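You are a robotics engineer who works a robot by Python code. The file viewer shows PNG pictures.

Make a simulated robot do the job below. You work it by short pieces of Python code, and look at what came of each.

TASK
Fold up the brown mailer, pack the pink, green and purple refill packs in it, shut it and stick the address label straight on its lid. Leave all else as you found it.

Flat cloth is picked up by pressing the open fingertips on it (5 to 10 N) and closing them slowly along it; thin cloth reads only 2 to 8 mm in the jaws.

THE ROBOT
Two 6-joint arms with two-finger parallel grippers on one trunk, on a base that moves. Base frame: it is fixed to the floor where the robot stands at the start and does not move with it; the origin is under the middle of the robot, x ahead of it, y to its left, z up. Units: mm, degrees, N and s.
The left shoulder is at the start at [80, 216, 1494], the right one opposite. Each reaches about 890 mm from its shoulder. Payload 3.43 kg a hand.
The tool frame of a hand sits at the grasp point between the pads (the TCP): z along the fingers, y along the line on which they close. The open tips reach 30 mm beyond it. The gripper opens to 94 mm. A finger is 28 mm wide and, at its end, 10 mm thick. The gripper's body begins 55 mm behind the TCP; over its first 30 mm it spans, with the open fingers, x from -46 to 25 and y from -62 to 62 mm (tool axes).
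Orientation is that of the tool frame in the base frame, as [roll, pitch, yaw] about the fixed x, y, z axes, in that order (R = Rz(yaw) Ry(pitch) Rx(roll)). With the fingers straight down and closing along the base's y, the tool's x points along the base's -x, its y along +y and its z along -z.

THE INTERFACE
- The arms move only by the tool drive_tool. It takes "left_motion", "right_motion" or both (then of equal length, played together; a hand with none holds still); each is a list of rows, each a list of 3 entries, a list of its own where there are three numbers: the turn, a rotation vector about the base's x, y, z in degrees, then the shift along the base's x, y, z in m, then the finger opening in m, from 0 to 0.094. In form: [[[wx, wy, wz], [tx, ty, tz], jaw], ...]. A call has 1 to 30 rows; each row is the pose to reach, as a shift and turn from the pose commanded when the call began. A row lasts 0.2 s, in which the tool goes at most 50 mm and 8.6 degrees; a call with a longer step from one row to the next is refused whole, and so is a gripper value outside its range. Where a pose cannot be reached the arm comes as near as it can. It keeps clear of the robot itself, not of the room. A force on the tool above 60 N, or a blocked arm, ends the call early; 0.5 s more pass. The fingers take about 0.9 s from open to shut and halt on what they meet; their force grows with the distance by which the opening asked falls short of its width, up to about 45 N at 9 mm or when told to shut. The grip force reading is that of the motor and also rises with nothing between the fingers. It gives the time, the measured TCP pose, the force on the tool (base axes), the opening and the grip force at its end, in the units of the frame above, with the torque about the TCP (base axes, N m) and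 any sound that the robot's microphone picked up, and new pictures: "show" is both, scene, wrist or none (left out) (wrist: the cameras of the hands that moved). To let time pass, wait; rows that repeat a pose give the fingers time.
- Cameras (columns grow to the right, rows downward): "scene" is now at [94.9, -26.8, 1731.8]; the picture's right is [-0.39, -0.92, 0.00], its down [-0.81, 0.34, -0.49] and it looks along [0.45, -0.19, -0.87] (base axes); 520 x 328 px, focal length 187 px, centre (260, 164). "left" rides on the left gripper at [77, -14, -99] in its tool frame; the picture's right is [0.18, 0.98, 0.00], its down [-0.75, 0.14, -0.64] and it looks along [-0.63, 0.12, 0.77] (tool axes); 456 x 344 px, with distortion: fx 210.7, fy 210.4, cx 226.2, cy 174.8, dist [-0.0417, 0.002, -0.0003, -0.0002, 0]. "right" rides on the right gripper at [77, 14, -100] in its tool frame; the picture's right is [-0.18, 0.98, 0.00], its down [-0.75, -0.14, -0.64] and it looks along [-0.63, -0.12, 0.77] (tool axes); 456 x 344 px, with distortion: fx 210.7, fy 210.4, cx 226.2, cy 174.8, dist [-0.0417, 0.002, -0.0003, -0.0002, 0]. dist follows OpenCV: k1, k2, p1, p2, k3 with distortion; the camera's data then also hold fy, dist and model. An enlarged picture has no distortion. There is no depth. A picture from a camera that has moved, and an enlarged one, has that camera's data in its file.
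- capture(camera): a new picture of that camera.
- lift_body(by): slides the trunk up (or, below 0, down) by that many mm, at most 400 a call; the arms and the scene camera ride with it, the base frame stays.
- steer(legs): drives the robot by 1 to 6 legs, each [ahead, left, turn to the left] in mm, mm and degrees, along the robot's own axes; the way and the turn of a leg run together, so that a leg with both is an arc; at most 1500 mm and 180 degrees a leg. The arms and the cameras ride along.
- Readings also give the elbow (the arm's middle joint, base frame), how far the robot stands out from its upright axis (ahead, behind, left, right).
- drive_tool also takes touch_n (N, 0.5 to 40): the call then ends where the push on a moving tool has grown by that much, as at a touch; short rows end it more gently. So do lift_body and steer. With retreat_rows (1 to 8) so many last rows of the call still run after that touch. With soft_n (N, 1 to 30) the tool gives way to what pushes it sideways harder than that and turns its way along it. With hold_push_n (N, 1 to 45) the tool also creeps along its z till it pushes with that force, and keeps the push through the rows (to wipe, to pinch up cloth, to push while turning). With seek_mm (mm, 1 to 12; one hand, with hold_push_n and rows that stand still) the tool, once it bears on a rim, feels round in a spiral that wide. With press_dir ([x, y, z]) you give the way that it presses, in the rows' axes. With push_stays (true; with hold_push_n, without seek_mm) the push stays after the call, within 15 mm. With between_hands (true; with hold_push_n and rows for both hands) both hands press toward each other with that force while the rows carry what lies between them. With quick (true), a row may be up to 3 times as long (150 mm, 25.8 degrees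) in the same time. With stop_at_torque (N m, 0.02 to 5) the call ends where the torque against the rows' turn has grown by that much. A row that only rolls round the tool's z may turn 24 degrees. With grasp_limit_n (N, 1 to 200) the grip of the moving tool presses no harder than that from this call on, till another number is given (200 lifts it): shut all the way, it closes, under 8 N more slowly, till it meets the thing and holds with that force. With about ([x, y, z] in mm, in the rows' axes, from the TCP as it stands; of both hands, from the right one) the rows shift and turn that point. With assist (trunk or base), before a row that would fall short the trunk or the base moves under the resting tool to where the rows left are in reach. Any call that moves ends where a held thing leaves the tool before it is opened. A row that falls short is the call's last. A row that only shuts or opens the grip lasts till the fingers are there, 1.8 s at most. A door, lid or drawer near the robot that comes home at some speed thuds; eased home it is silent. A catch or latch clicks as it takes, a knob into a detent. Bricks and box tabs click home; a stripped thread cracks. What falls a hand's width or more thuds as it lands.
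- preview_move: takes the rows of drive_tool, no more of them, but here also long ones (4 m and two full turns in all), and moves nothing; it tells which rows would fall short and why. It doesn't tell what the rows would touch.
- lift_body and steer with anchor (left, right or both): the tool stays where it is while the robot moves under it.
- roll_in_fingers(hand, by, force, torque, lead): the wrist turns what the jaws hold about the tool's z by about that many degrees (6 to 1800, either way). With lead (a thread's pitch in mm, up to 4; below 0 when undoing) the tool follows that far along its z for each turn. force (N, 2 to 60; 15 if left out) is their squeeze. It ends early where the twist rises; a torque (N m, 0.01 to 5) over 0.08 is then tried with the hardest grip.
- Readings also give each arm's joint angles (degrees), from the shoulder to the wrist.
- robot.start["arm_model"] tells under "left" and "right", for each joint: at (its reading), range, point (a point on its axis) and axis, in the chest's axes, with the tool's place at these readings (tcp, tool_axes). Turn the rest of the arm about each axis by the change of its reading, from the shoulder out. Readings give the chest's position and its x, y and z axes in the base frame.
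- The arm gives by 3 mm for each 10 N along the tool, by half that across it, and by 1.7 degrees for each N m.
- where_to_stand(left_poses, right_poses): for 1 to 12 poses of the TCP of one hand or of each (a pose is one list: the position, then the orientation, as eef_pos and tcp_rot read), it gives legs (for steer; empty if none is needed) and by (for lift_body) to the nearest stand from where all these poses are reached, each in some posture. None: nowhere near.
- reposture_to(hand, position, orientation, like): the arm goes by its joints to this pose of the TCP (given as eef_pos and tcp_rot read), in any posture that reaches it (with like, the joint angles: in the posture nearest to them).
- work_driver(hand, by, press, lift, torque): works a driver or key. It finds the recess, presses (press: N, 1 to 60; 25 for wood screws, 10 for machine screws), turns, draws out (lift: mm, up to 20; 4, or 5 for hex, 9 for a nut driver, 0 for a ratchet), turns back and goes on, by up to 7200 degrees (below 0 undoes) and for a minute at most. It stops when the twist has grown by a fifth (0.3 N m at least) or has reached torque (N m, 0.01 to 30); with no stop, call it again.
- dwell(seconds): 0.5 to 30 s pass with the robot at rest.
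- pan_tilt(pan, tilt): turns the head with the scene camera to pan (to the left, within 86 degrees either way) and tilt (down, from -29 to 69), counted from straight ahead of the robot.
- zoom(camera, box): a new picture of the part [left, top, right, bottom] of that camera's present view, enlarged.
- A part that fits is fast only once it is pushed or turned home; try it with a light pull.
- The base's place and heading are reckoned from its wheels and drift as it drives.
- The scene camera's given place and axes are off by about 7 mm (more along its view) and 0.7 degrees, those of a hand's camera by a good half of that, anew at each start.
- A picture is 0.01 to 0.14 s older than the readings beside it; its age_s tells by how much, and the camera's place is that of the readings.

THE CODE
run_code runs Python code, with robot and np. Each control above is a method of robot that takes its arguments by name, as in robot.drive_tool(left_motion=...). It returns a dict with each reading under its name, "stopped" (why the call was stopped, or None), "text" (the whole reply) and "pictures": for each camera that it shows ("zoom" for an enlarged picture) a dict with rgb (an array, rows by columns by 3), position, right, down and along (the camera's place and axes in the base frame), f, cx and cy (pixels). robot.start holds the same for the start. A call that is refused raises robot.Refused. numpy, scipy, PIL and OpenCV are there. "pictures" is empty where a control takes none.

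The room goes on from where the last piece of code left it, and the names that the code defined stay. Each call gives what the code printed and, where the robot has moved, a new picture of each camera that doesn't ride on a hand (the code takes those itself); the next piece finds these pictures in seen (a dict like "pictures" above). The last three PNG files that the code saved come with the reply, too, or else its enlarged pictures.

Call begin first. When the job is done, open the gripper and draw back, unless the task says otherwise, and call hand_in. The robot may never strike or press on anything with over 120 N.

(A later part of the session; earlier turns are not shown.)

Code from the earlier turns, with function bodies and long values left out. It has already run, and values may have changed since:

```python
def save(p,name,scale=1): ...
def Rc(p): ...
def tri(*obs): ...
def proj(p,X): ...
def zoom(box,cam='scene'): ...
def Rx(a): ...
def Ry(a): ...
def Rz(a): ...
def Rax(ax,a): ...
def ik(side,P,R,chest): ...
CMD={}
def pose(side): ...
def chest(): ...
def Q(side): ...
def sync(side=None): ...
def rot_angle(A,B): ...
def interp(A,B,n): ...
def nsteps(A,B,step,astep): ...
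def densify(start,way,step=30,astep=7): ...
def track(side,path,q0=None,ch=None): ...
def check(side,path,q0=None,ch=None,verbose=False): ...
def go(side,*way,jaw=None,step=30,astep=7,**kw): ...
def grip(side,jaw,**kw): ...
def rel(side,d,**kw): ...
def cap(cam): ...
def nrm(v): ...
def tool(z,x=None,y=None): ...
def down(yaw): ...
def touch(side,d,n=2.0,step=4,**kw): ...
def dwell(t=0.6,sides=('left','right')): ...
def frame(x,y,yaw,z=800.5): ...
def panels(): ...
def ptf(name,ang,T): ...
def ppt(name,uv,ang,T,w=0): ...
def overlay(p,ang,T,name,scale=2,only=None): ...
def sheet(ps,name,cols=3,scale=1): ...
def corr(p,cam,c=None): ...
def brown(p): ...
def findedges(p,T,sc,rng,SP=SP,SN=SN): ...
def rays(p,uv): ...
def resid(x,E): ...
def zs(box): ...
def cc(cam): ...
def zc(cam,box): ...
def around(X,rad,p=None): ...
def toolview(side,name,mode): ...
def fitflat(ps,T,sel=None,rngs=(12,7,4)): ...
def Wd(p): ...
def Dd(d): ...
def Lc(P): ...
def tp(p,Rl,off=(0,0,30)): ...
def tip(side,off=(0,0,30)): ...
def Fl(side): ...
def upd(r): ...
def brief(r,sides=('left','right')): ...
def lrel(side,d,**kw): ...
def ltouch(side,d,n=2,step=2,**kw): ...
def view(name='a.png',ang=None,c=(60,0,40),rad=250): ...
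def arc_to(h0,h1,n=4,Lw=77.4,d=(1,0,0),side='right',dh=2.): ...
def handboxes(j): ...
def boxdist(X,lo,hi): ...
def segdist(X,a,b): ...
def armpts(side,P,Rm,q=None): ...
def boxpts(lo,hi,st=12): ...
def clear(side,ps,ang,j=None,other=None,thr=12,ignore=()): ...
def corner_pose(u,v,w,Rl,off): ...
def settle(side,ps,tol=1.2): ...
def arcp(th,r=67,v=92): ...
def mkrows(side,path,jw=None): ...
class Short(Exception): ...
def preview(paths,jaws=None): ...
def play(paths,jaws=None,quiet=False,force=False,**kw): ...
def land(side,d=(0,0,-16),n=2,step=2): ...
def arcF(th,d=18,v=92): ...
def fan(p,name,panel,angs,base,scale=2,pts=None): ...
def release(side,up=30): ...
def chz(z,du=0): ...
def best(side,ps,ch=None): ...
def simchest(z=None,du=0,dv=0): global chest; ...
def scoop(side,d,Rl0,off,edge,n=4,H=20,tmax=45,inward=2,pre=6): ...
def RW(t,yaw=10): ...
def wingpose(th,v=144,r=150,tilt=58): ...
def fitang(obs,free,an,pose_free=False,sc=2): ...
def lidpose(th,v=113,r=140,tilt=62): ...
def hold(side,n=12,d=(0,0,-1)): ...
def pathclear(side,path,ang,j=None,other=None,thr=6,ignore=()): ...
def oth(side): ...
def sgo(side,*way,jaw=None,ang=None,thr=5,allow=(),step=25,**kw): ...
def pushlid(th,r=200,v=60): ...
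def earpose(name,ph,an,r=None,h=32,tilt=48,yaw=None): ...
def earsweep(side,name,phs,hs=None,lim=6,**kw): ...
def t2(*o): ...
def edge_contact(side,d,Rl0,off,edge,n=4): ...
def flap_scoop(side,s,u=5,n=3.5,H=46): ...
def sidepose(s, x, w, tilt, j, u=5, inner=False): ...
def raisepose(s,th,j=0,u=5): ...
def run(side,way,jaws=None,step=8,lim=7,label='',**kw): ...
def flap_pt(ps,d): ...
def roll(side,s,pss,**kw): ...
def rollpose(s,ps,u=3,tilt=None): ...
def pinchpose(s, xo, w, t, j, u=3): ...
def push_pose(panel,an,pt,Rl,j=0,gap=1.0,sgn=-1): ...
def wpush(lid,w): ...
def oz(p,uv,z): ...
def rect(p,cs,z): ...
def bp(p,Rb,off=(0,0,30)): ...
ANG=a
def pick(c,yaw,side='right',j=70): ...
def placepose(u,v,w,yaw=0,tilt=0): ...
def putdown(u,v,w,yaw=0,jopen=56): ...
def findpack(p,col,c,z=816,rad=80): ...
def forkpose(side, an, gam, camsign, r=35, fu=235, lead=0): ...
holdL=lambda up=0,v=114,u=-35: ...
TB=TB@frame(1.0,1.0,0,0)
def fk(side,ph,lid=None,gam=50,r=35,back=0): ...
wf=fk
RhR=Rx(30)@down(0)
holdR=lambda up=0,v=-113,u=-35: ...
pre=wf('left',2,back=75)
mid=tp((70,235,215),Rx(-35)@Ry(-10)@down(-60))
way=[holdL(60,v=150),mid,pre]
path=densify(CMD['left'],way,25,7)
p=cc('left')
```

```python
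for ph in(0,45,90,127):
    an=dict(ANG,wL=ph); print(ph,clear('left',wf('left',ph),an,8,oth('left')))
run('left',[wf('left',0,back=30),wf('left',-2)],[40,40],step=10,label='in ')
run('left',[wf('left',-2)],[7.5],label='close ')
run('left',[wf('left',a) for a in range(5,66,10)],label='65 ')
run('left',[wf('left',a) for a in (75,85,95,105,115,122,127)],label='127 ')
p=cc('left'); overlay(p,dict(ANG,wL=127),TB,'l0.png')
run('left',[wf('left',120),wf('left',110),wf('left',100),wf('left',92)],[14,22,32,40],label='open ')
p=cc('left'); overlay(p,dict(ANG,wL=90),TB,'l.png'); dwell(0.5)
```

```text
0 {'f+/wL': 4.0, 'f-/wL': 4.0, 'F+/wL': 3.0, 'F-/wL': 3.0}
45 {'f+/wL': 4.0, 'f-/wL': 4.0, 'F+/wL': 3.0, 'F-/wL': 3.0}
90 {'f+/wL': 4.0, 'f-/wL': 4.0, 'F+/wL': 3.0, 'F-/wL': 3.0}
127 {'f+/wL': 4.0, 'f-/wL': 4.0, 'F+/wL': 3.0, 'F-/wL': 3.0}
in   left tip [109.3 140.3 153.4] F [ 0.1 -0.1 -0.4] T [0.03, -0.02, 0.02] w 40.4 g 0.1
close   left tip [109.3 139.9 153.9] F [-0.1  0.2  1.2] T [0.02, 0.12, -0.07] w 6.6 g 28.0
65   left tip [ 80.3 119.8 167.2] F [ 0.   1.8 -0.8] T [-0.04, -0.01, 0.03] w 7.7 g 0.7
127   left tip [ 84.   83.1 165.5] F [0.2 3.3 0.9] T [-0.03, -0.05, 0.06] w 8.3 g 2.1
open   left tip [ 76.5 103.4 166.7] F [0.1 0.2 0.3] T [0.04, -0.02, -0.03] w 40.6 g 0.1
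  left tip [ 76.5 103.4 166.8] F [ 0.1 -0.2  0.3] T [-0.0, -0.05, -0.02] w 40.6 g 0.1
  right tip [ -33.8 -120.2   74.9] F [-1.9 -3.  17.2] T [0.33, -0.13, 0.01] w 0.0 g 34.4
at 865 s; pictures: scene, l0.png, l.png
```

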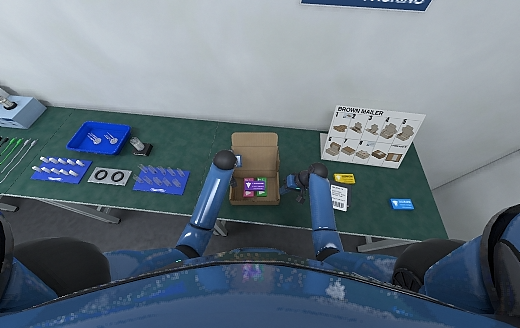

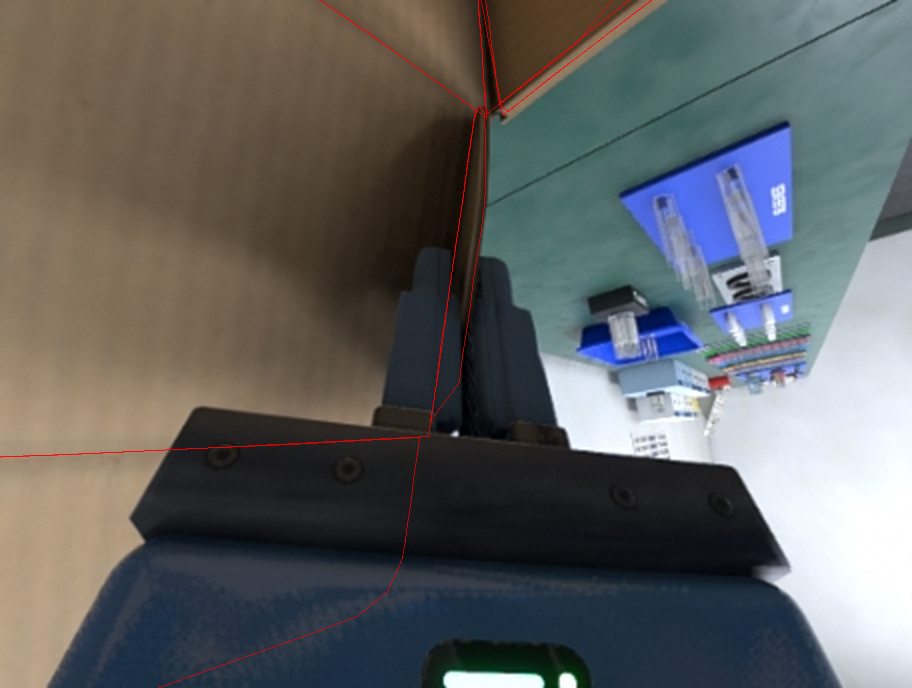

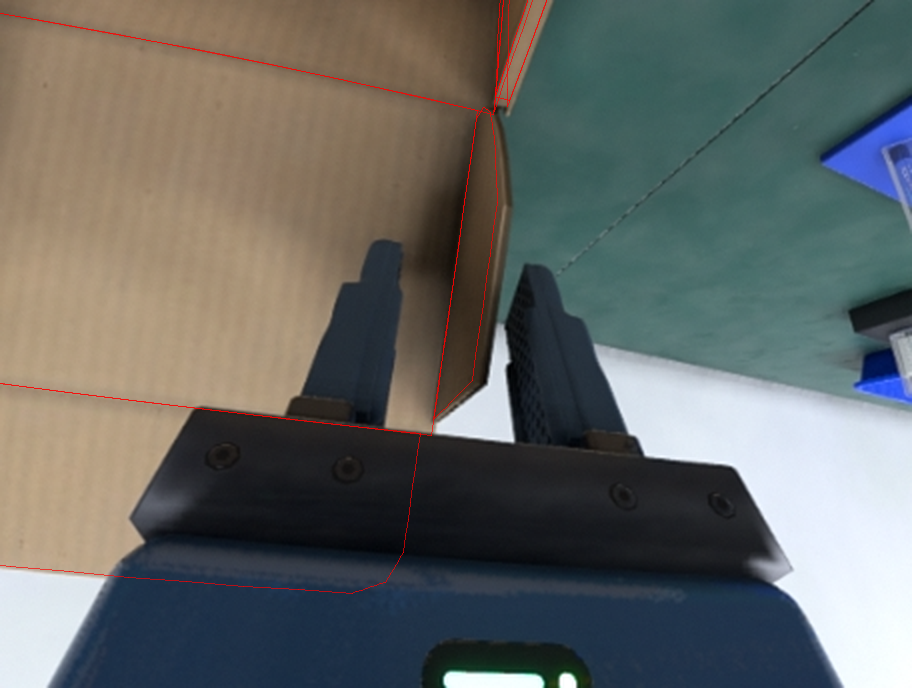

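```python
a,T=fitang([(p,(508,206),'wL',(215.934,172.55)),(p,(485,383),'wL',(266.22,172.55))],['wL'],dict(ANG,wL=88))
if a['wL']<88.5:
    top=127+90.5-a['wL']
    run('left',[wf('left',89)],[7.5],label='close ')
    run('left',[wf('left',x) for x in (97,107,117,124,top)],label='top ')
    run('left',[wf('left',122),wf('left',112),wf('left',100),wf('left',92)],[14,22,32,40],label='open ')
    p=cc('left'); overlay(p,dict(ANG,wL=90),TB,'l.png'); dwell(0.5)
```

```text
{'F': 85.9, 'B': 85.0, 'lid': -15.0, 'wL': 87.1, 'eBR': 90.0, 'eFR': 90.0, 'oR': 89.0, 'sR': 90.0, 'iR': 90.0, 'eBL': 90.0, 'eFL': 90.0, 'oL': 89.0, 'sL': 90.0, 'iL': 90.0, 'wR': 90.0} d [] res [1, 1]
close   left tip [ 77.1 104.2 167.6] F [ 0.1  0.8 -1.6] T [-0.0, 0.03, 0.04] w 7.5 g 2.5
top   left tip [ 84.7  81.4 165.2] F [0.3 3.1 0.7] T [0.02, 0.0, 0.06] w 7.6 g 3.7
open   left tip [ 75.1 101.8 168.7] F [ 0.  -0.2 -0.2] T [0.01, 0.03, 0.02] w 39.8 g 0.1
  left tip [ 75.2 101.8 168.7] F [ 0.1 -0.2  0.2] T [0.02, 0.01, -0.01] w 39.8 g 0.1
  right tip [ -33.7 -120.    74.4] F [-2.2 -3.3 16.8] T [0.32, 0.24, 0.11] w 0.0 g 34.3
at 874 s; pictures: scene, l.png
```

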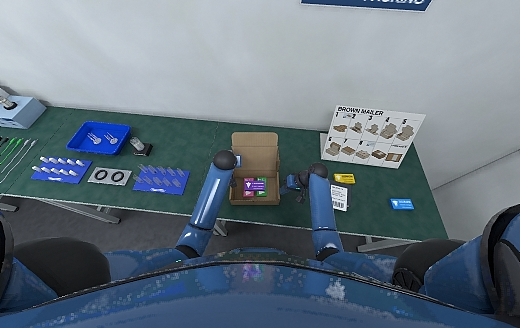

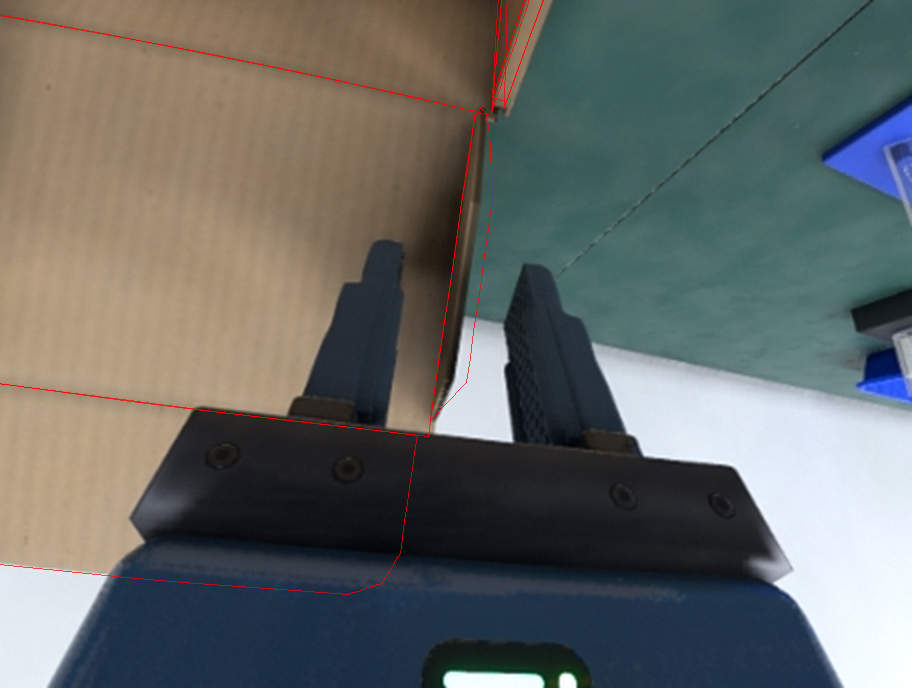

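```python
a,T=fitang([(p,(474,203),'wL',(215.934,172.55)),(p,(451,381),'wL',(266.22,172.55))],['wL'],dict(ANG,wL=93))
ANG['wL']=a['wL']
sgo('left',wf('left',92,back=80),quiet=True)
def la(beta,t): return dict(ANG,lid=beta-ANG['B'],tuck=t)
def tf(beta,t,d=22,v=20,back=0):
    an=la(beta,t); X=Lc(ppt('tuck',[(296.786+d,v)],an,TB)[0]); al=beta+t
    P,Rm=tp(X,Ry(-(al-90))@down(-90)); return (P-back*Rm[:,2],Rm)
for b,t in[(90,5),(100,8),(105,10),(120,12),(143,15),(120,45),(100,80),(90,98),(95,98),(100,98),(100,75)]:
    ps=tf(b,t); print(b,t,Lc(ps[0]+30*ps[1][:,2]),best('left',ps),{k:v for k,v in clear('left',ps,la(b,t),8,oth('left')).items() if 'tuck' not in k})
for tilt in(10,15,20,25):
  for c in[(135,20,240),(140,20,245)]:
    ps=tp(c,Ry(-tilt)@down(-90)); pre=(ps[0]-55*ps[1][:,2],ps[1])
    print(tilt,c,best('left',ps),best('left',pre),pathclear('left',interp(pre,ps,8),ANG,94,oth('left'),20))
```

```text
{'F': 85.9, 'B': 85.0, 'lid': -15.0, 'wL': 94.0, 'eBR': 90.0, 'eFR': 90.0, 'oR': 89.0, 'sR': 90.0, 'iR': 90.0, 'eBL': 90.0, 'eFL': 90.0, 'oL': 89.0, 'sL': 90.0, 'iL': 90.0, 'wR': 90.0} d [] res [2, 1]
90 5 [ 78.8  20.  245.5] (0, [-23, 24, 0, 95, -2, -115, -67]) {}
100 8 [ 48.6  20.  242.3] (9, [-28, 12, 0, 110, -9, -106, -65]) {}
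105 10 [ 33.8  20.  238.5] (15, [-31, 6, 0, 115, -13, -100, -63]) {}
120 12 [ -6.7  20.  220.4] (25, [-41, -9, 0, 122, -27, -80, -51]) {}
143 15 [-55.9  20.  173.9] (40, [-61, -21, 0, 107, -67, -62, -7]) {}
120 45 [-13.3  20.  209.8] (40, [-54, -19, 0, 107, -73, -56, -9]) {}
100 80 [ 33.4  20.  221.3] (53, [-47, -13, 0, 94, -99, -48, 13]) {}
90 98 [ 58.9  20.  220.5] (49, [-43, -8, 0, 83, -115, -49, 29]) {}
95 98 [ 46.6  20.  218. ] (41, [-44, -8, 0, 78, -123, -55, 36]) {}
100 98 [ 34.5  20.  214.5] (35, [-45, -7, 0, 72, -129, -62, 42]) {}
100 75 [ 33.5  20.  223.2] (49, [-47, -14, 0, 98, -88, -47, 3]) {}
10 (135, 20, 240) (9, [-22, 28, 0, 86, -4, -106, -69]) (0, [-22, 31, 0, 93, -4, -115, -69]) {'f+/tuck': 19.5, 'F+/tuck': 18.5}
10 (140, 20, 245) (9, [-21, 29, 0, 86, -4, -106, -69]) (0, [-22, 32, 0, 93, -4, -115, -70]) {}
15 (135, 20, 240) (13, [-22, 25, 0, 91, -6, -102, -69]) (3, [-23, 27, 0, 99, -6, -112, -69]) {'f+/tuck': 16.2, 'F+/tuck': 15.2}
15 (140, 20, 245) (12, [-22, 26, 0, 90, -6, -103, -69]) (3, [-23, 28, 0, 98, -6, -112, -70]) {}
20 (135, 20, 240) (17, [-23, 22, 0, 94, -8, -98, -68]) (7, [-24, 23, 0, 103, -9, -108, -69]) {'f+/tuck': 13.1, 'F+/tuck': 12.1}
20 (140, 20, 245) (16, [-23, 23, 0, 94, -8, -99, -69]) (7, [-24, 24, 0, 102, -9, -108, -69]) {'f+/tuck': 19.5, 'F+/tuck': 18.5}
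25 (135, 20, 240) (21, [-24, 19, 0, 97, -10, -94, -68]) (11, [-26, 20, 0, 107, -11, -104, -69]) {'f+/tuck': 10.3, 'F+/tuck': 9.3}
25 (140, 20, 245) (21, [-24, 20, 0, 97, -10, -94, -68]) (11, [-25, 21, 0, 106, -11, -104, -69]) {'f+/tuck': 17.0, 'F+/tuck': 16.0}
at 876 s; pictures: scene
```

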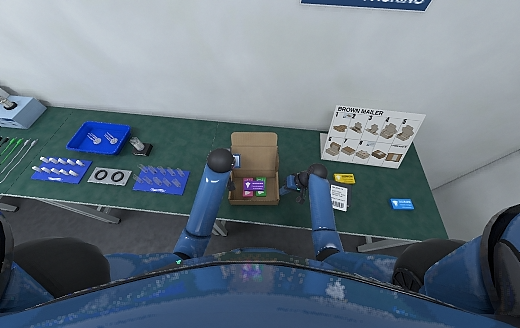

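```python
psA=tp((137,20,240),Ry(-22)@down(-90)); preA=(psA[0]-55*psA[1][:,2],psA[1])
way=[tp((55,70,285),Ry(-35)@down(-55)),tp((85,25,298),Ry(-28)@down(-90)),preA]
path=densify(CMD['left'],way+[psA],25,7)
print(tip('left'),check('left',path),pathclear('left',path,ANG,94,oth('left'),15))
full=densify(psA,[tf(105,10),tf(120,12),tf(143,15),tf(120,45),tf(100,80),tf(90,98)],30,8)
print(check('left',path+full)); 
sgo('left',*way,jaw=94,quiet=True)
sgo('left',psA,step=15)
p=cc('left'); overlay(p,ANG,TB,'l.png')
print(preview({'left':full[:30]},{}))
```

```text
[ 36.7  98.9 237.7] (np.float64(8.85873976992265), np.float64(6.2565537728604)) {'f+/tuck': 13.8, 'F+/tuck': 12.8}
(np.float64(8.85873976992265), np.float64(13.790372350861858))
  left tip [135.8  18.1 239.9] F [-0.5 -1.1 -0.3] T [-0.0, 0.03, 0.02] w 94.0 g 0.0
every row is in reach
at 882 s; pictures: scene, l.png
```

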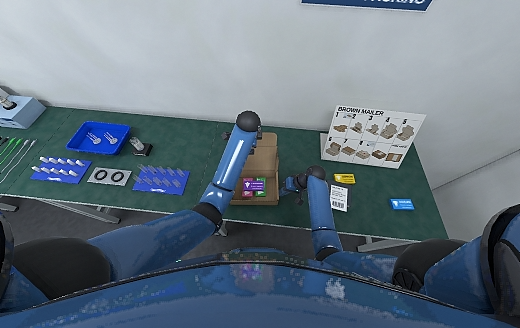

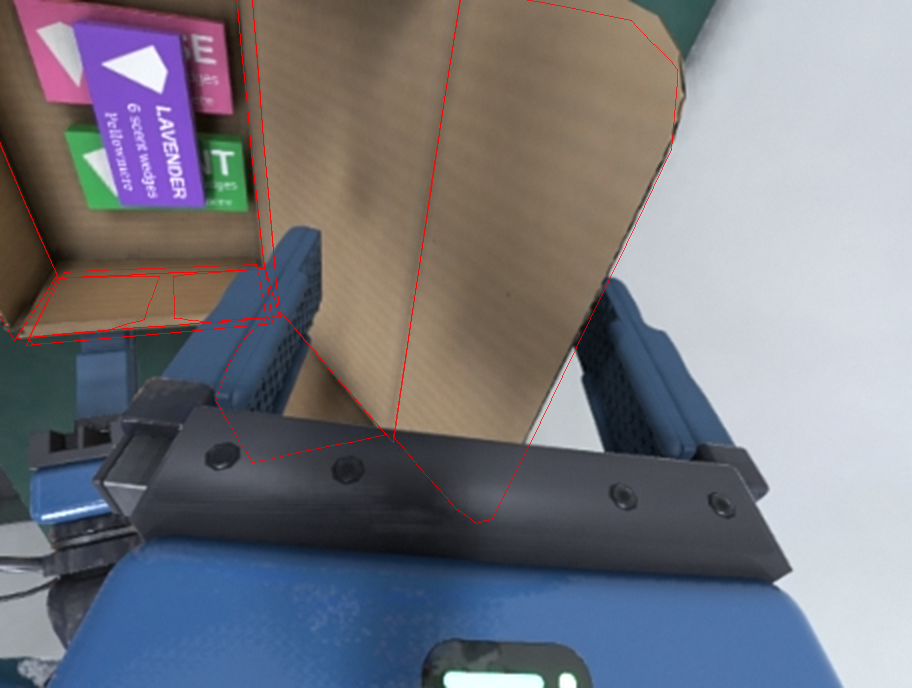

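```python
def hook(beta,t,th,j,s=51,v=20,gap=0):
    E=Lc(ppt('tuck',[(369.75,v)],la(beta,t),TB)[0]); r=np.radians(th)
    z=np.array([np.sin(r),0,-np.cos(r)]); y=np.array([np.cos(r),0,np.sin(r)])
    return tp(E+s*z-(j/2-2-gap)*y,Ry(-th)@down(-90))
seq=[(70,0,22,94,12),(70,0,22,94,0),(78,0,22,80,0),(86,2,22,62,0),(94,5,23,44,0),(100,7,23,32,0),(105,8,24,22,0)]
way=[hook(b,t,th,j,gap=g) for b,t,th,j,g in seq]
for (b,t,th,j,g),ps in zip(seq,way): print(b,Lc(ps[0]+30*ps[1][:,2]),best('left',ps)[0],clear('left',ps,la(b,t),j,oth('left')))
run('left',way,[s[3] for s in seq],step=10,label='pull ')
p=cc('left'); overlay(p,la(105,8),TB,'l.png'); dwell(0.5,['right'])
```

```text
70 [143.9  20.  223.7] 22 {}
70 [132.8  20.  219.2] 22 {'F+/tuck': 1.0}
78 [110.   20.  230.2] 18 {'F+/tuck': 1.0}
86 [ 85.6  20.  238. ] 15 {'f+/tuck': 10.4, 'F+/tuck': 1.0}
94 [ 60.7  20.  240.5] 14 {'f+/tuck': 7.1, 'F+/tuck': 1.0}
100 [ 41.1  20.  238.7] 13 {'f+/tuck': 4.5, 'F+/tuck': 1.0}
105 [ 27.1  20.  235.5] 14 {'f+/tuck': 2.4, 'F+/tuck': 1.0}
pull   left tip [ 26.1  19.9 234.7] F [0.8 0.1 0.3] T [0.01, 0.01, -0.04] w 21.7 g 0.3
  right tip [ -34.6 -119.1   55. ] F [-0.  -0.  -0.3] T [-0.01, 0.0, 0.01] w 0.0 g 34.6
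at 887 s; pictures: scene, l.png
```

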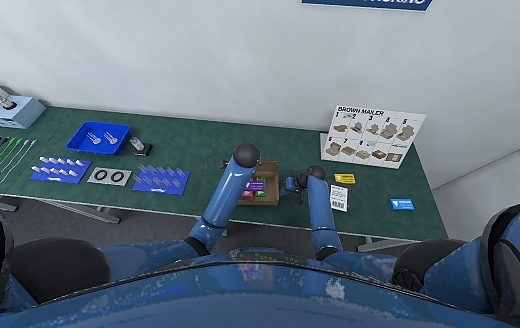

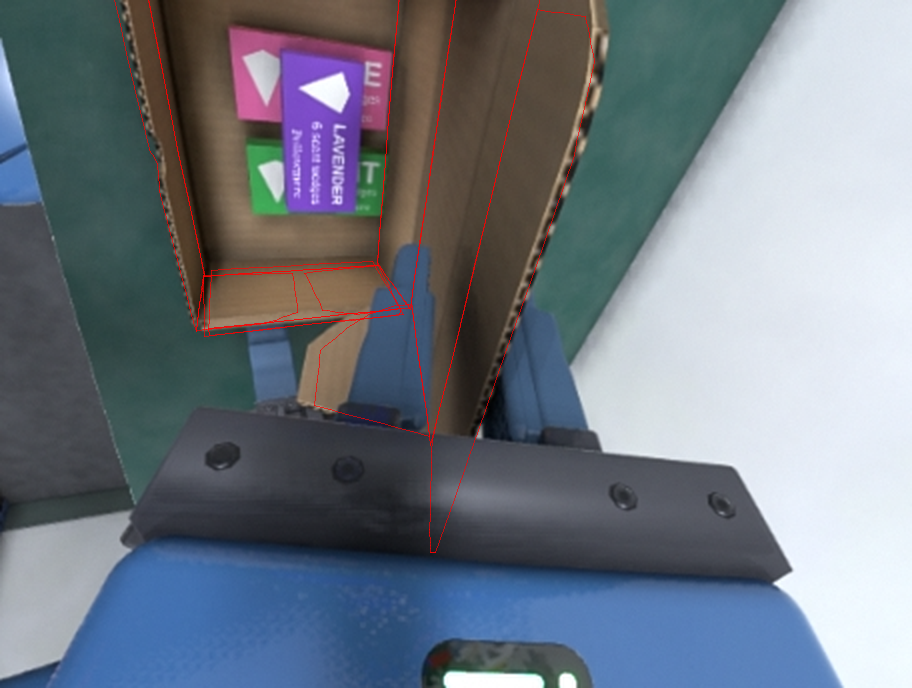

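```python
sync('right')
go('right',holdR(-24,v=-128),holdR(12,v=-128),holdR(14,v=-114),quiet=True)
dwell(0.5)
pR=cc('right'); overlay(pR,la(105,8),TB,'r.png'); save(pR,'r0.png',2)
pL=cc('left'); save(pL,'l0.png',2)
```

```text
left tip [ 26.1  19.9 234.6] F [0.5 0.1 0.4] T [0.01, -0.0, 0.01] w 21.7 g 0.4
  right tip [ -36.5 -112.    94. ] F [-0.1  0.1  0.4] T [-0.02, -0.01, 0.0] w 0.0 g 34.4
at 889 s; pictures: scene, r.png, r0.png, l0.png
```

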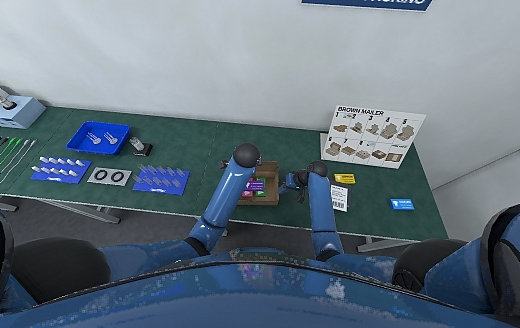

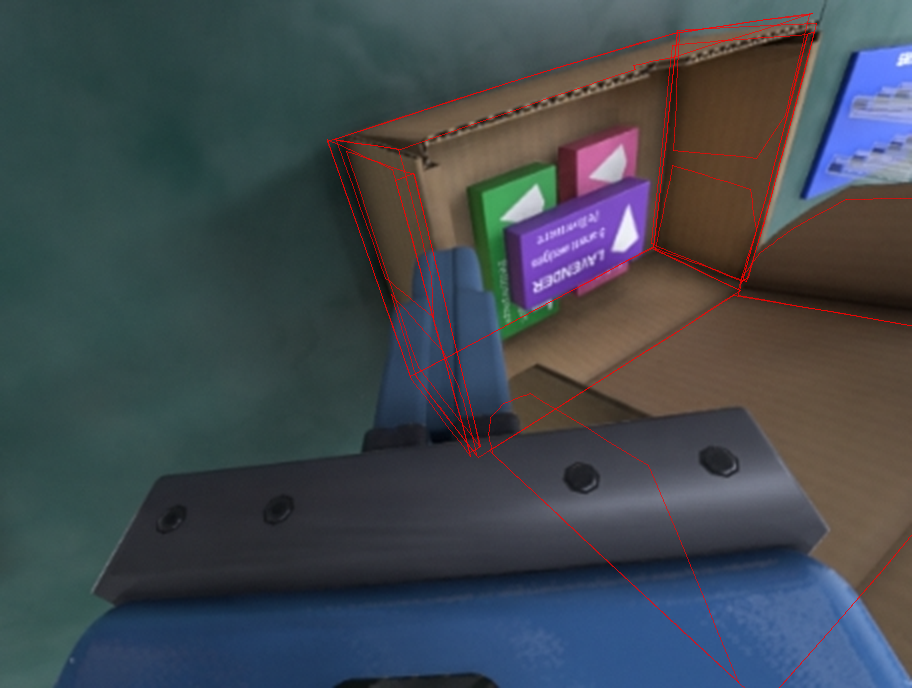

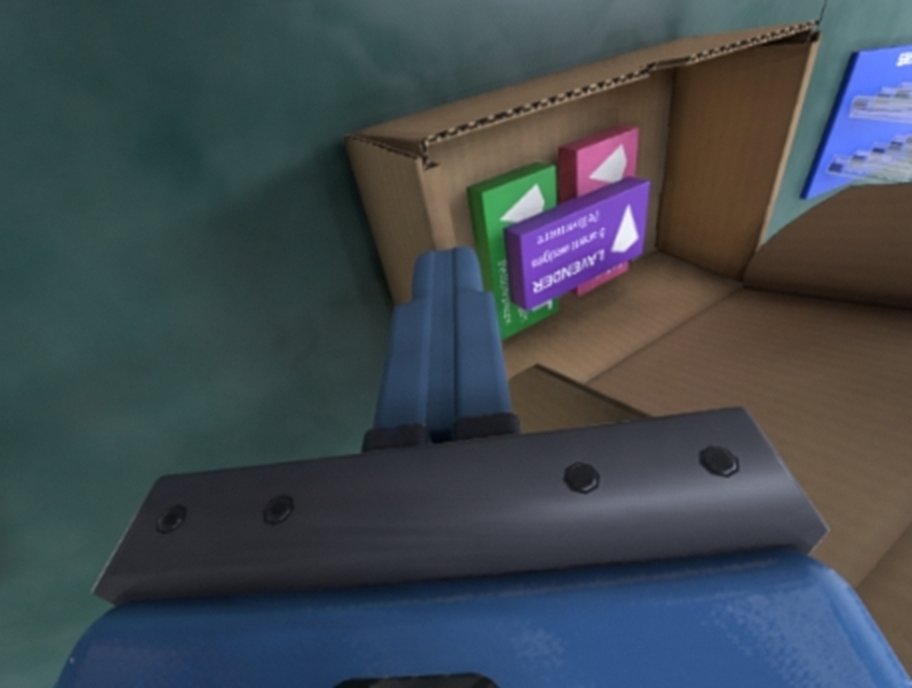

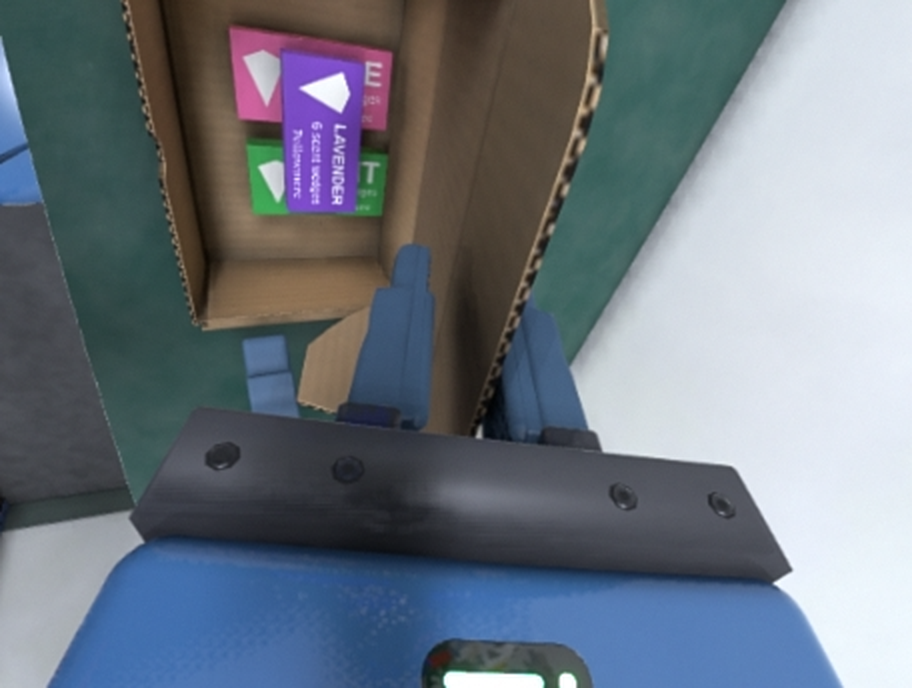

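```python
obs=[(pR,(347,138),'oR',(-74.9,-114.9)),(pR,(421,158),'oR',(-74.9,-192.8)),(pR,(655,68),'F',(-141,0)),(pR,(814,24),'F',(-151.35,111.9)),(pR,(745,287),'lid',(151.35,104.5)),(pR,(537,365),'wR',(215.9,-172.55)),
(pL,(196,322),'F',(-151.35,-111.9)),(pL,(162,172),'F',(-141,0)),(pL,(307,347),'wR',(215.9,-172.55)),(pL,(299,403),'wR',(266.2,-172.55)),(pL,(602,35),'tuck',(369.75,79.9))]
a,T=fitang(obs,['F','B','lid','tuck','wR'],la(105,8),pose_free=True)
overlay(pR,a,T,'r.png'); overlay(pL,a,T,'l.png')
```

```text
{'F': 92.7, 'B': 87.5, 'lid': 20.7, 'wL': 94.0, 'eBR': 90.0, 'eFR': 90.0, 'oR': 89.0, 'sR': 90.0, 'iR': 90.0, 'eBL': 90.0, 'eFL': 90.0, 'oL': 89.0, 'sL': 90.0, 'iL': 90.0, 'wR': 82.2, 'tuck': -6.2} d [-3.3 15.1  1.8] res [9, 8, 4, 14, 16, 5, 13, 32, 8, 7, 16]
at 889 s; pictures: r.png, l.png
```

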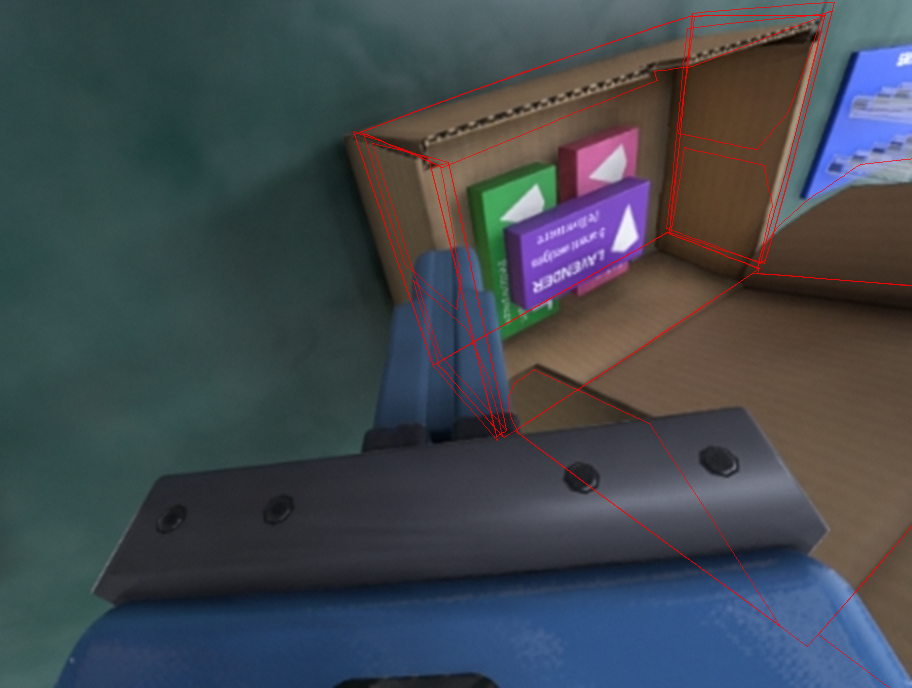

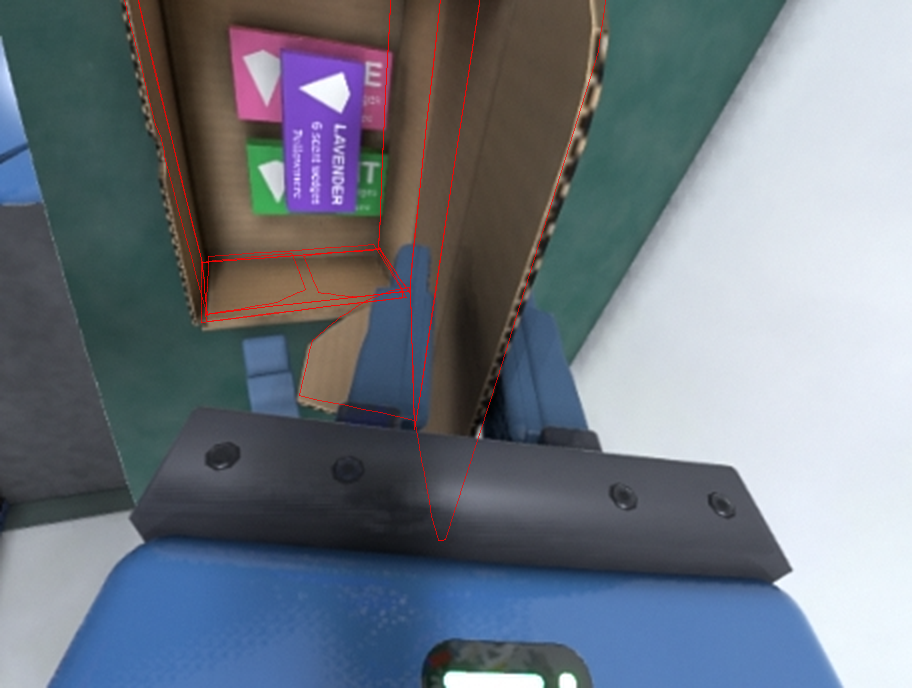

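```python
obs=[(pR,(349,138),'oR',(-74.9,-114.9)),(pR,(422,158),'oR',(-74.9,-192.8)),(pR,(653,69),'F',(-141,0)),(pR,(814,24),'F',(-151.35,111.9)),(pR,(745,287),'lid',(151.35,104.5)),
(pL,(196,322),'F',(-151.35,-111.9)),(pL,(162,168),'F',(-141,0)),(pL,(381,259),'base',(73.95,-107.5)),(pR,(658,251),'base',(73.95,107.5))]
a,T=fitang(obs,['F','B'],la(105,8),pose_free=True)
TB0=TB; TB=T
a2,_=fitang([(pR,(537,365),'wR',(215.9,-172.55)),(pL,(307,347),'wR',(215.9,-172.55)),(pL,(299,403),'wR',(266.2,-172.55)),(pR,(848,190),'wL',(215.9,172.55))],['lid','wR'],a)
overlay(pR,a2,T,'r.png'); overlay(pL,a2,T,'l.png')
print(tip('left'),tip('right'))
```

```text
{'F': 87.2, 'B': 91.1, 'lid': 20.0, 'wL': 94.0, 'eBR': 90.0, 'eFR': 90.0, 'oR': 89.0, 'sR': 90.0, 'iR': 90.0, 'eBL': 90.0, 'eFL': 90.0, 'oL': 89.0, 'sL': 90.0, 'iL': 90.0, 'wR': 90.0, 'tuck': 8.0} d [ 2.   7.1 -0.7] res [6, 7, 6, 5, 4, 1, 19, 6, 6]
{'F': 87.2, 'B': 91.1, 'lid': 15.1, 'wL': 94.0, 'eBR': 90.0, 'eFR': 90.0, 'oR': 89.0, 'sR': 90.0, 'iR': 90.0, 'eBL': 90.0, 'eFL': 90.0, 'oL': 89.0, 'sL': 90.0, 'iL': 90.0, 'wR': 87.8, 'tuck': 8.0} d [] res [3, 2, 3, 10]
[ 24.   13.1 234.6] [ -36.9 -119.6   94. ]
at 889 s; pictures: r.png, l.png
```

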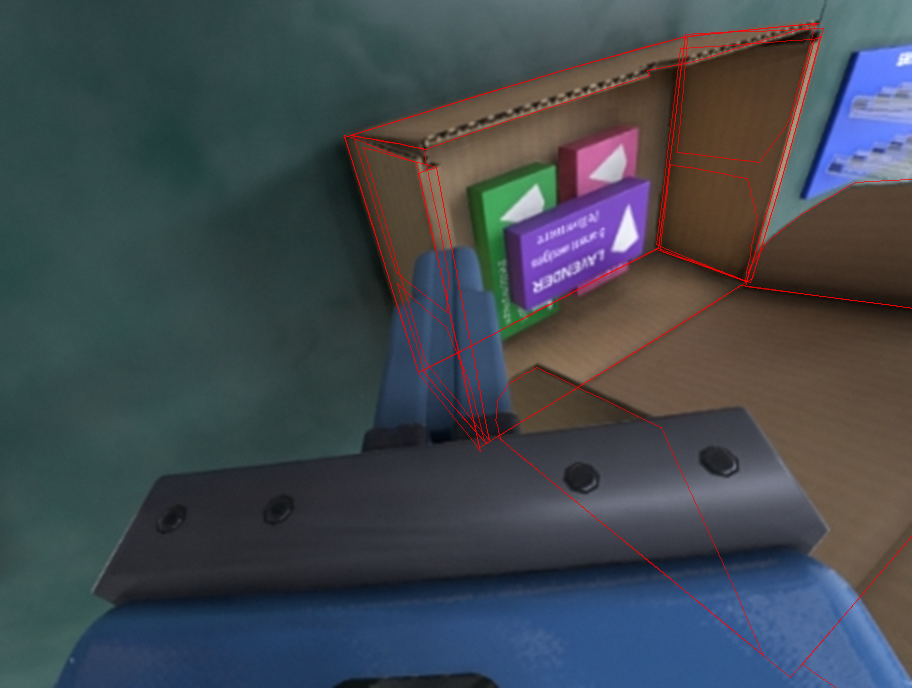

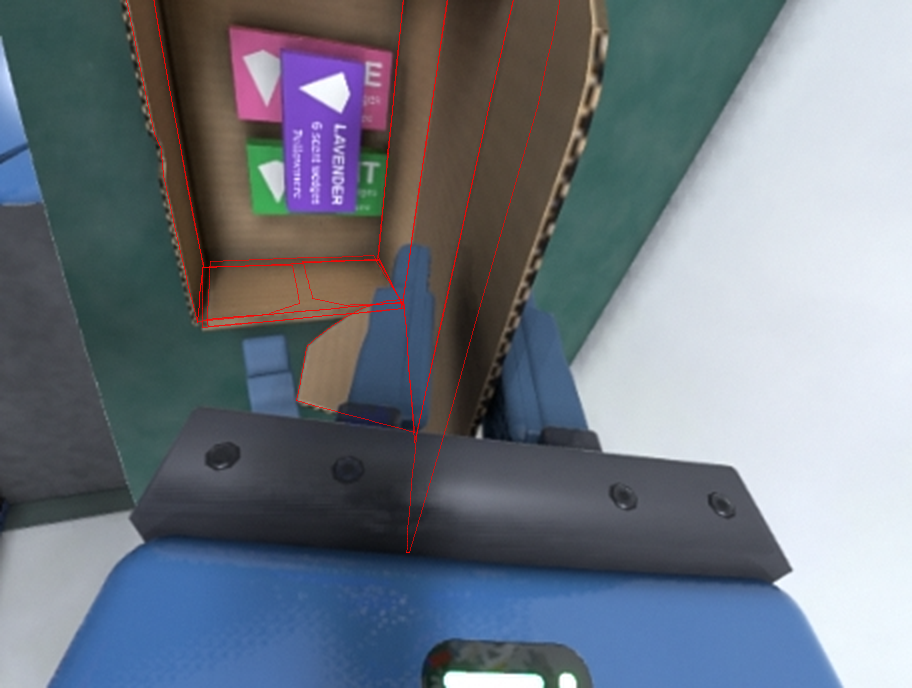

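```python
ANG.update(F=86.5,B=90,lid=16,tuck=0,wR=88.5)
go('right',holdR(12,v=-112.5,u=-50),holdR(9,v=-112.5,u=-50),quiet=True)
land('right',(0,0,-16),2,2)
hold('right',16)
dwell(0.6)
pR=cc('right'); overlay(pR,ANG,TB,'r.png')
```

```text
right tip [ -50.4 -111.5   83.7] F [-0.  -0.2  0. ] T [0.0, 0.01, 0.0] w 0.0 g 34.0
  STOPPED: stopped in row 5 (right hand): the force on the tool changed by as much as was asked; the commanded pose now l
  right tip [ -52.4 -111.2   81.2] F [-1.9  1.7 13.4] T [0.26, 0.24, -0.01] w 0.0 g 34.0
  left tip [ 23.8  14.9 234.6] F [0.5 0.1 0.2] T [0.01, 0.03, -0.03] w 21.7 g 0.5
  right tip [ -52.4 -111.3   81.2] F [-2.7  2.5 14.9] T [0.2, 0.21, 0.03] w 0.0 g 33.7
at 894 s; pictures: scene, r.png
```

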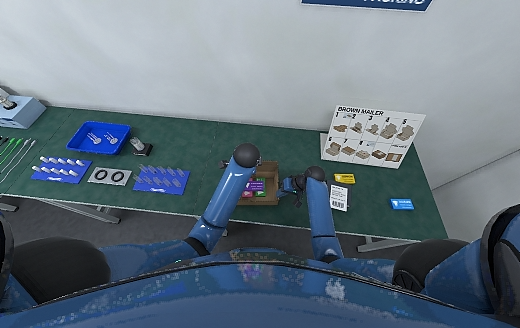

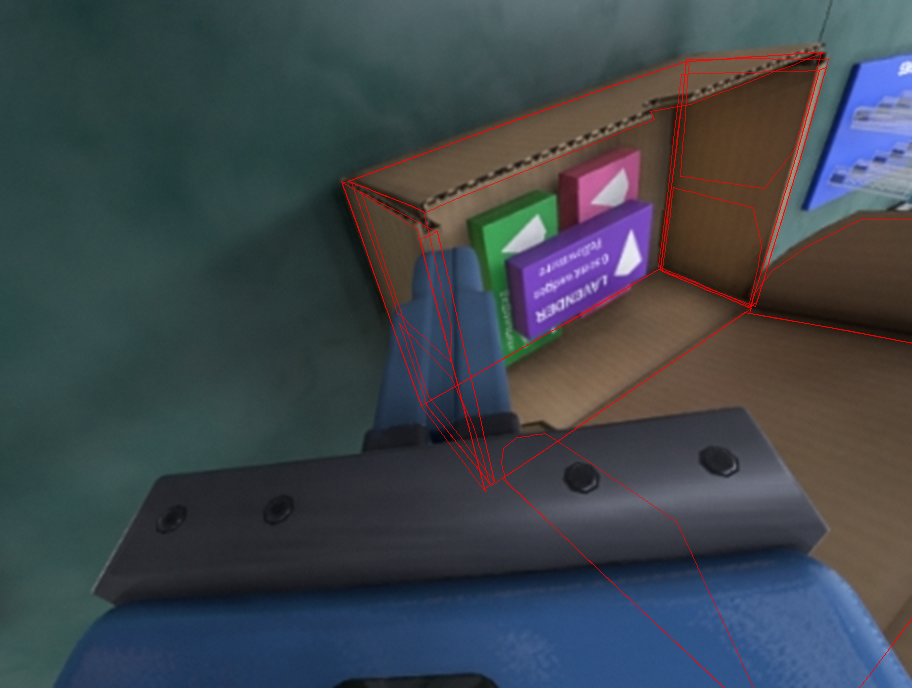

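```python
V=15
seq=[(106,4),(116,6),(126,8),(134,8)]
for b,t in seq: print(b,t,{k:v for k,v in clear('left',tf(b,t,v=V),la(b,t),8,oth('left')).items() if 'tuck' not in k},clear('right',pose('right'),la(b,t),0,None).get('f+/wR'))
run('left',[tf(106,4,v=V)],[8],label='close ')
run('left',[tf(b,t,v=V) for b,t in seq[1:]],step=10,label='pull ')
p=cc('left'); overlay(p,la(134,6),TB,'l0.png'); dwell(0.5,['right'])
seq=[(126,22),(118,40),(110,58),(102,75),(96,88)]
for b,t in seq: print(b,t,{k:v for k,v in clear('left',tf(b,t,v=V),la(b,t),8,oth('left')).items() if 'tuck' not in k})
run('left',[tf(b,t,v=V) for b,t in seq],step=10,label='fold ')
p=cc('left'); overlay(p,la(96,88),TB,'l.png'); dwell(0.5,['right'])
```

```text
106 4 {} None
116 6 {} None
126 8 {} 10.0
134 8 {} 1.8
close   left tip [ 25.9  15.1 238. ] F [ 1.  -0.7 -0.5] T [0.0, 0.02, 0.03] w 8.3 g 1.8
pull   left tip [-47.   16.  197.1] F [ 0.1 -1.5  0.9] T [-0.01, -0.01, 0.02] w 8.1 g 1.0
  right tip [ -52.3 -111.4   81.1] F [-2.2  2.7 14.9] T [0.21, 0.22, 0.03] w 0.0 g 35.1
126 22 {}
118 40 {}
110 58 {}
102 75 {}
96 88 {}
fold   left tip [ 34.1  15.1 222.6] F [-2.2  2.5  2.3] T [0.02, 0.12, -0.07] w 8.4 g 3.0
  right tip [ -52.1 -111.7   81. ] F [-1.2 -0.3 16.2] T [0.18, 0.14, 0.04] w 0.0 g 34.4
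at 903 s; pictures: scene, l0.png, l.png
```

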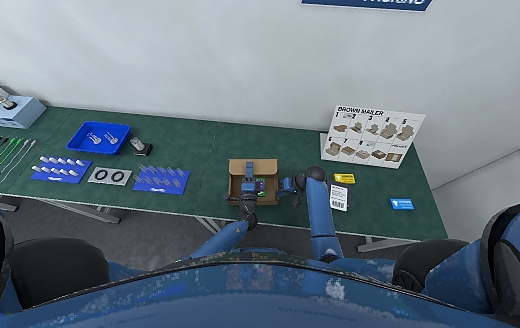

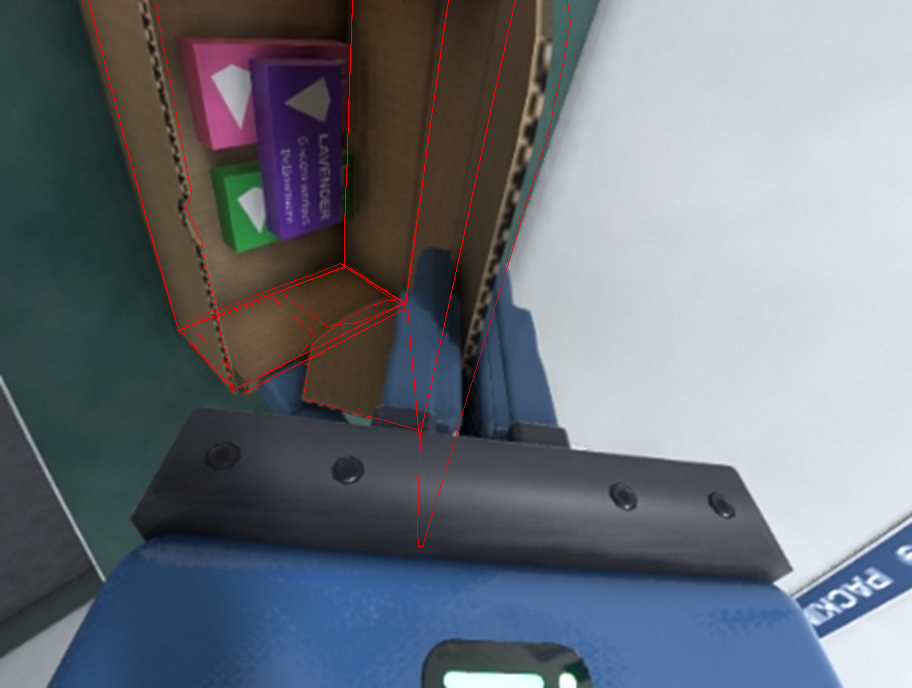

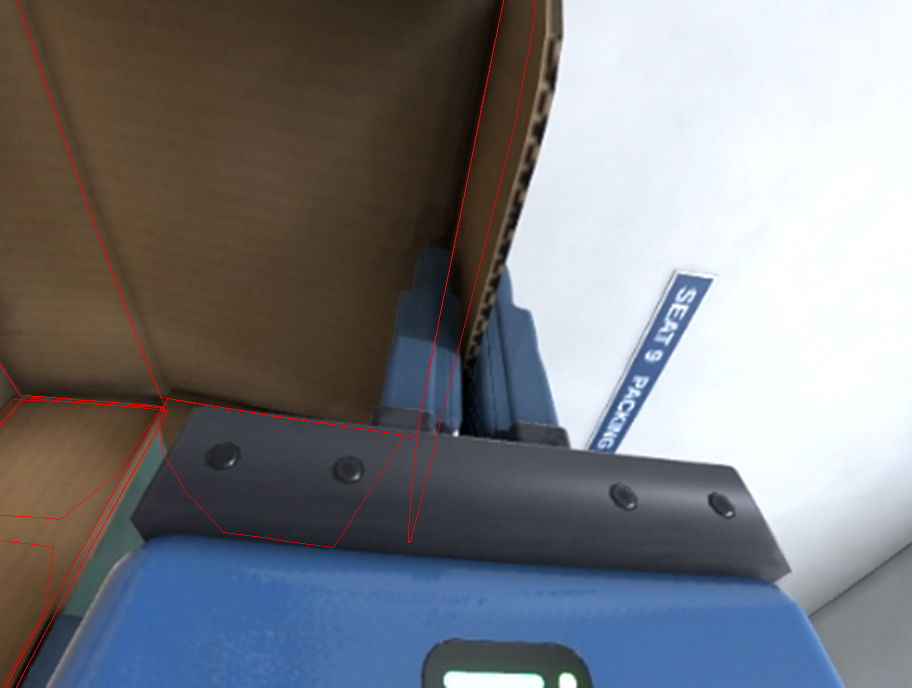

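```python
run('left',[tf(b,t,v=V) for b,t in [(94,96),(92,103)]],step=8,label='fold ')
p=cc('left'); overlay(p,la(92,100),TB,'l0.png')
run('left',[tf(b,t,v=V) for b,t in [(94,94),(97,82),(99,70),(99,65)]],[14,24,40,50],step=10,label='ease ')
run('left',[tf(99,65,v=V,back=80)],[50],step=15,label='out ')
pL=cc('left'); overlay(pL,la(99,64),TB,'l.png'); pR=cc('right'); overlay(pR,la(99,64),TB,'r.png'); dwell(0.5,['right'])
```

```text
fold   left tip [ 46.9  15.2 217.7] F [-1.6  0.8  1.7] T [0.02, 0.08, 0.0] w 8.2 g 0.9
ease   left tip [ 30.1  14.6 227. ] F [-0.  -0.   0.1] T [-0.02, 0.03, -0.05] w 50.4 g 0.1
out   left tip [-46.4  12.9 248.8] F [-0.1 -0.1 -0.2] T [-0.03, -0.01, 0.01] w 50.4 g 0.1
  right tip [ -52.  -111.5   81. ] F [-2.   0.3 16.7] T [0.2, 0.22, 0.05] w 0.0 g 34.8
at 911 s; pictures: scene, l0.png, l.png, r.png
```

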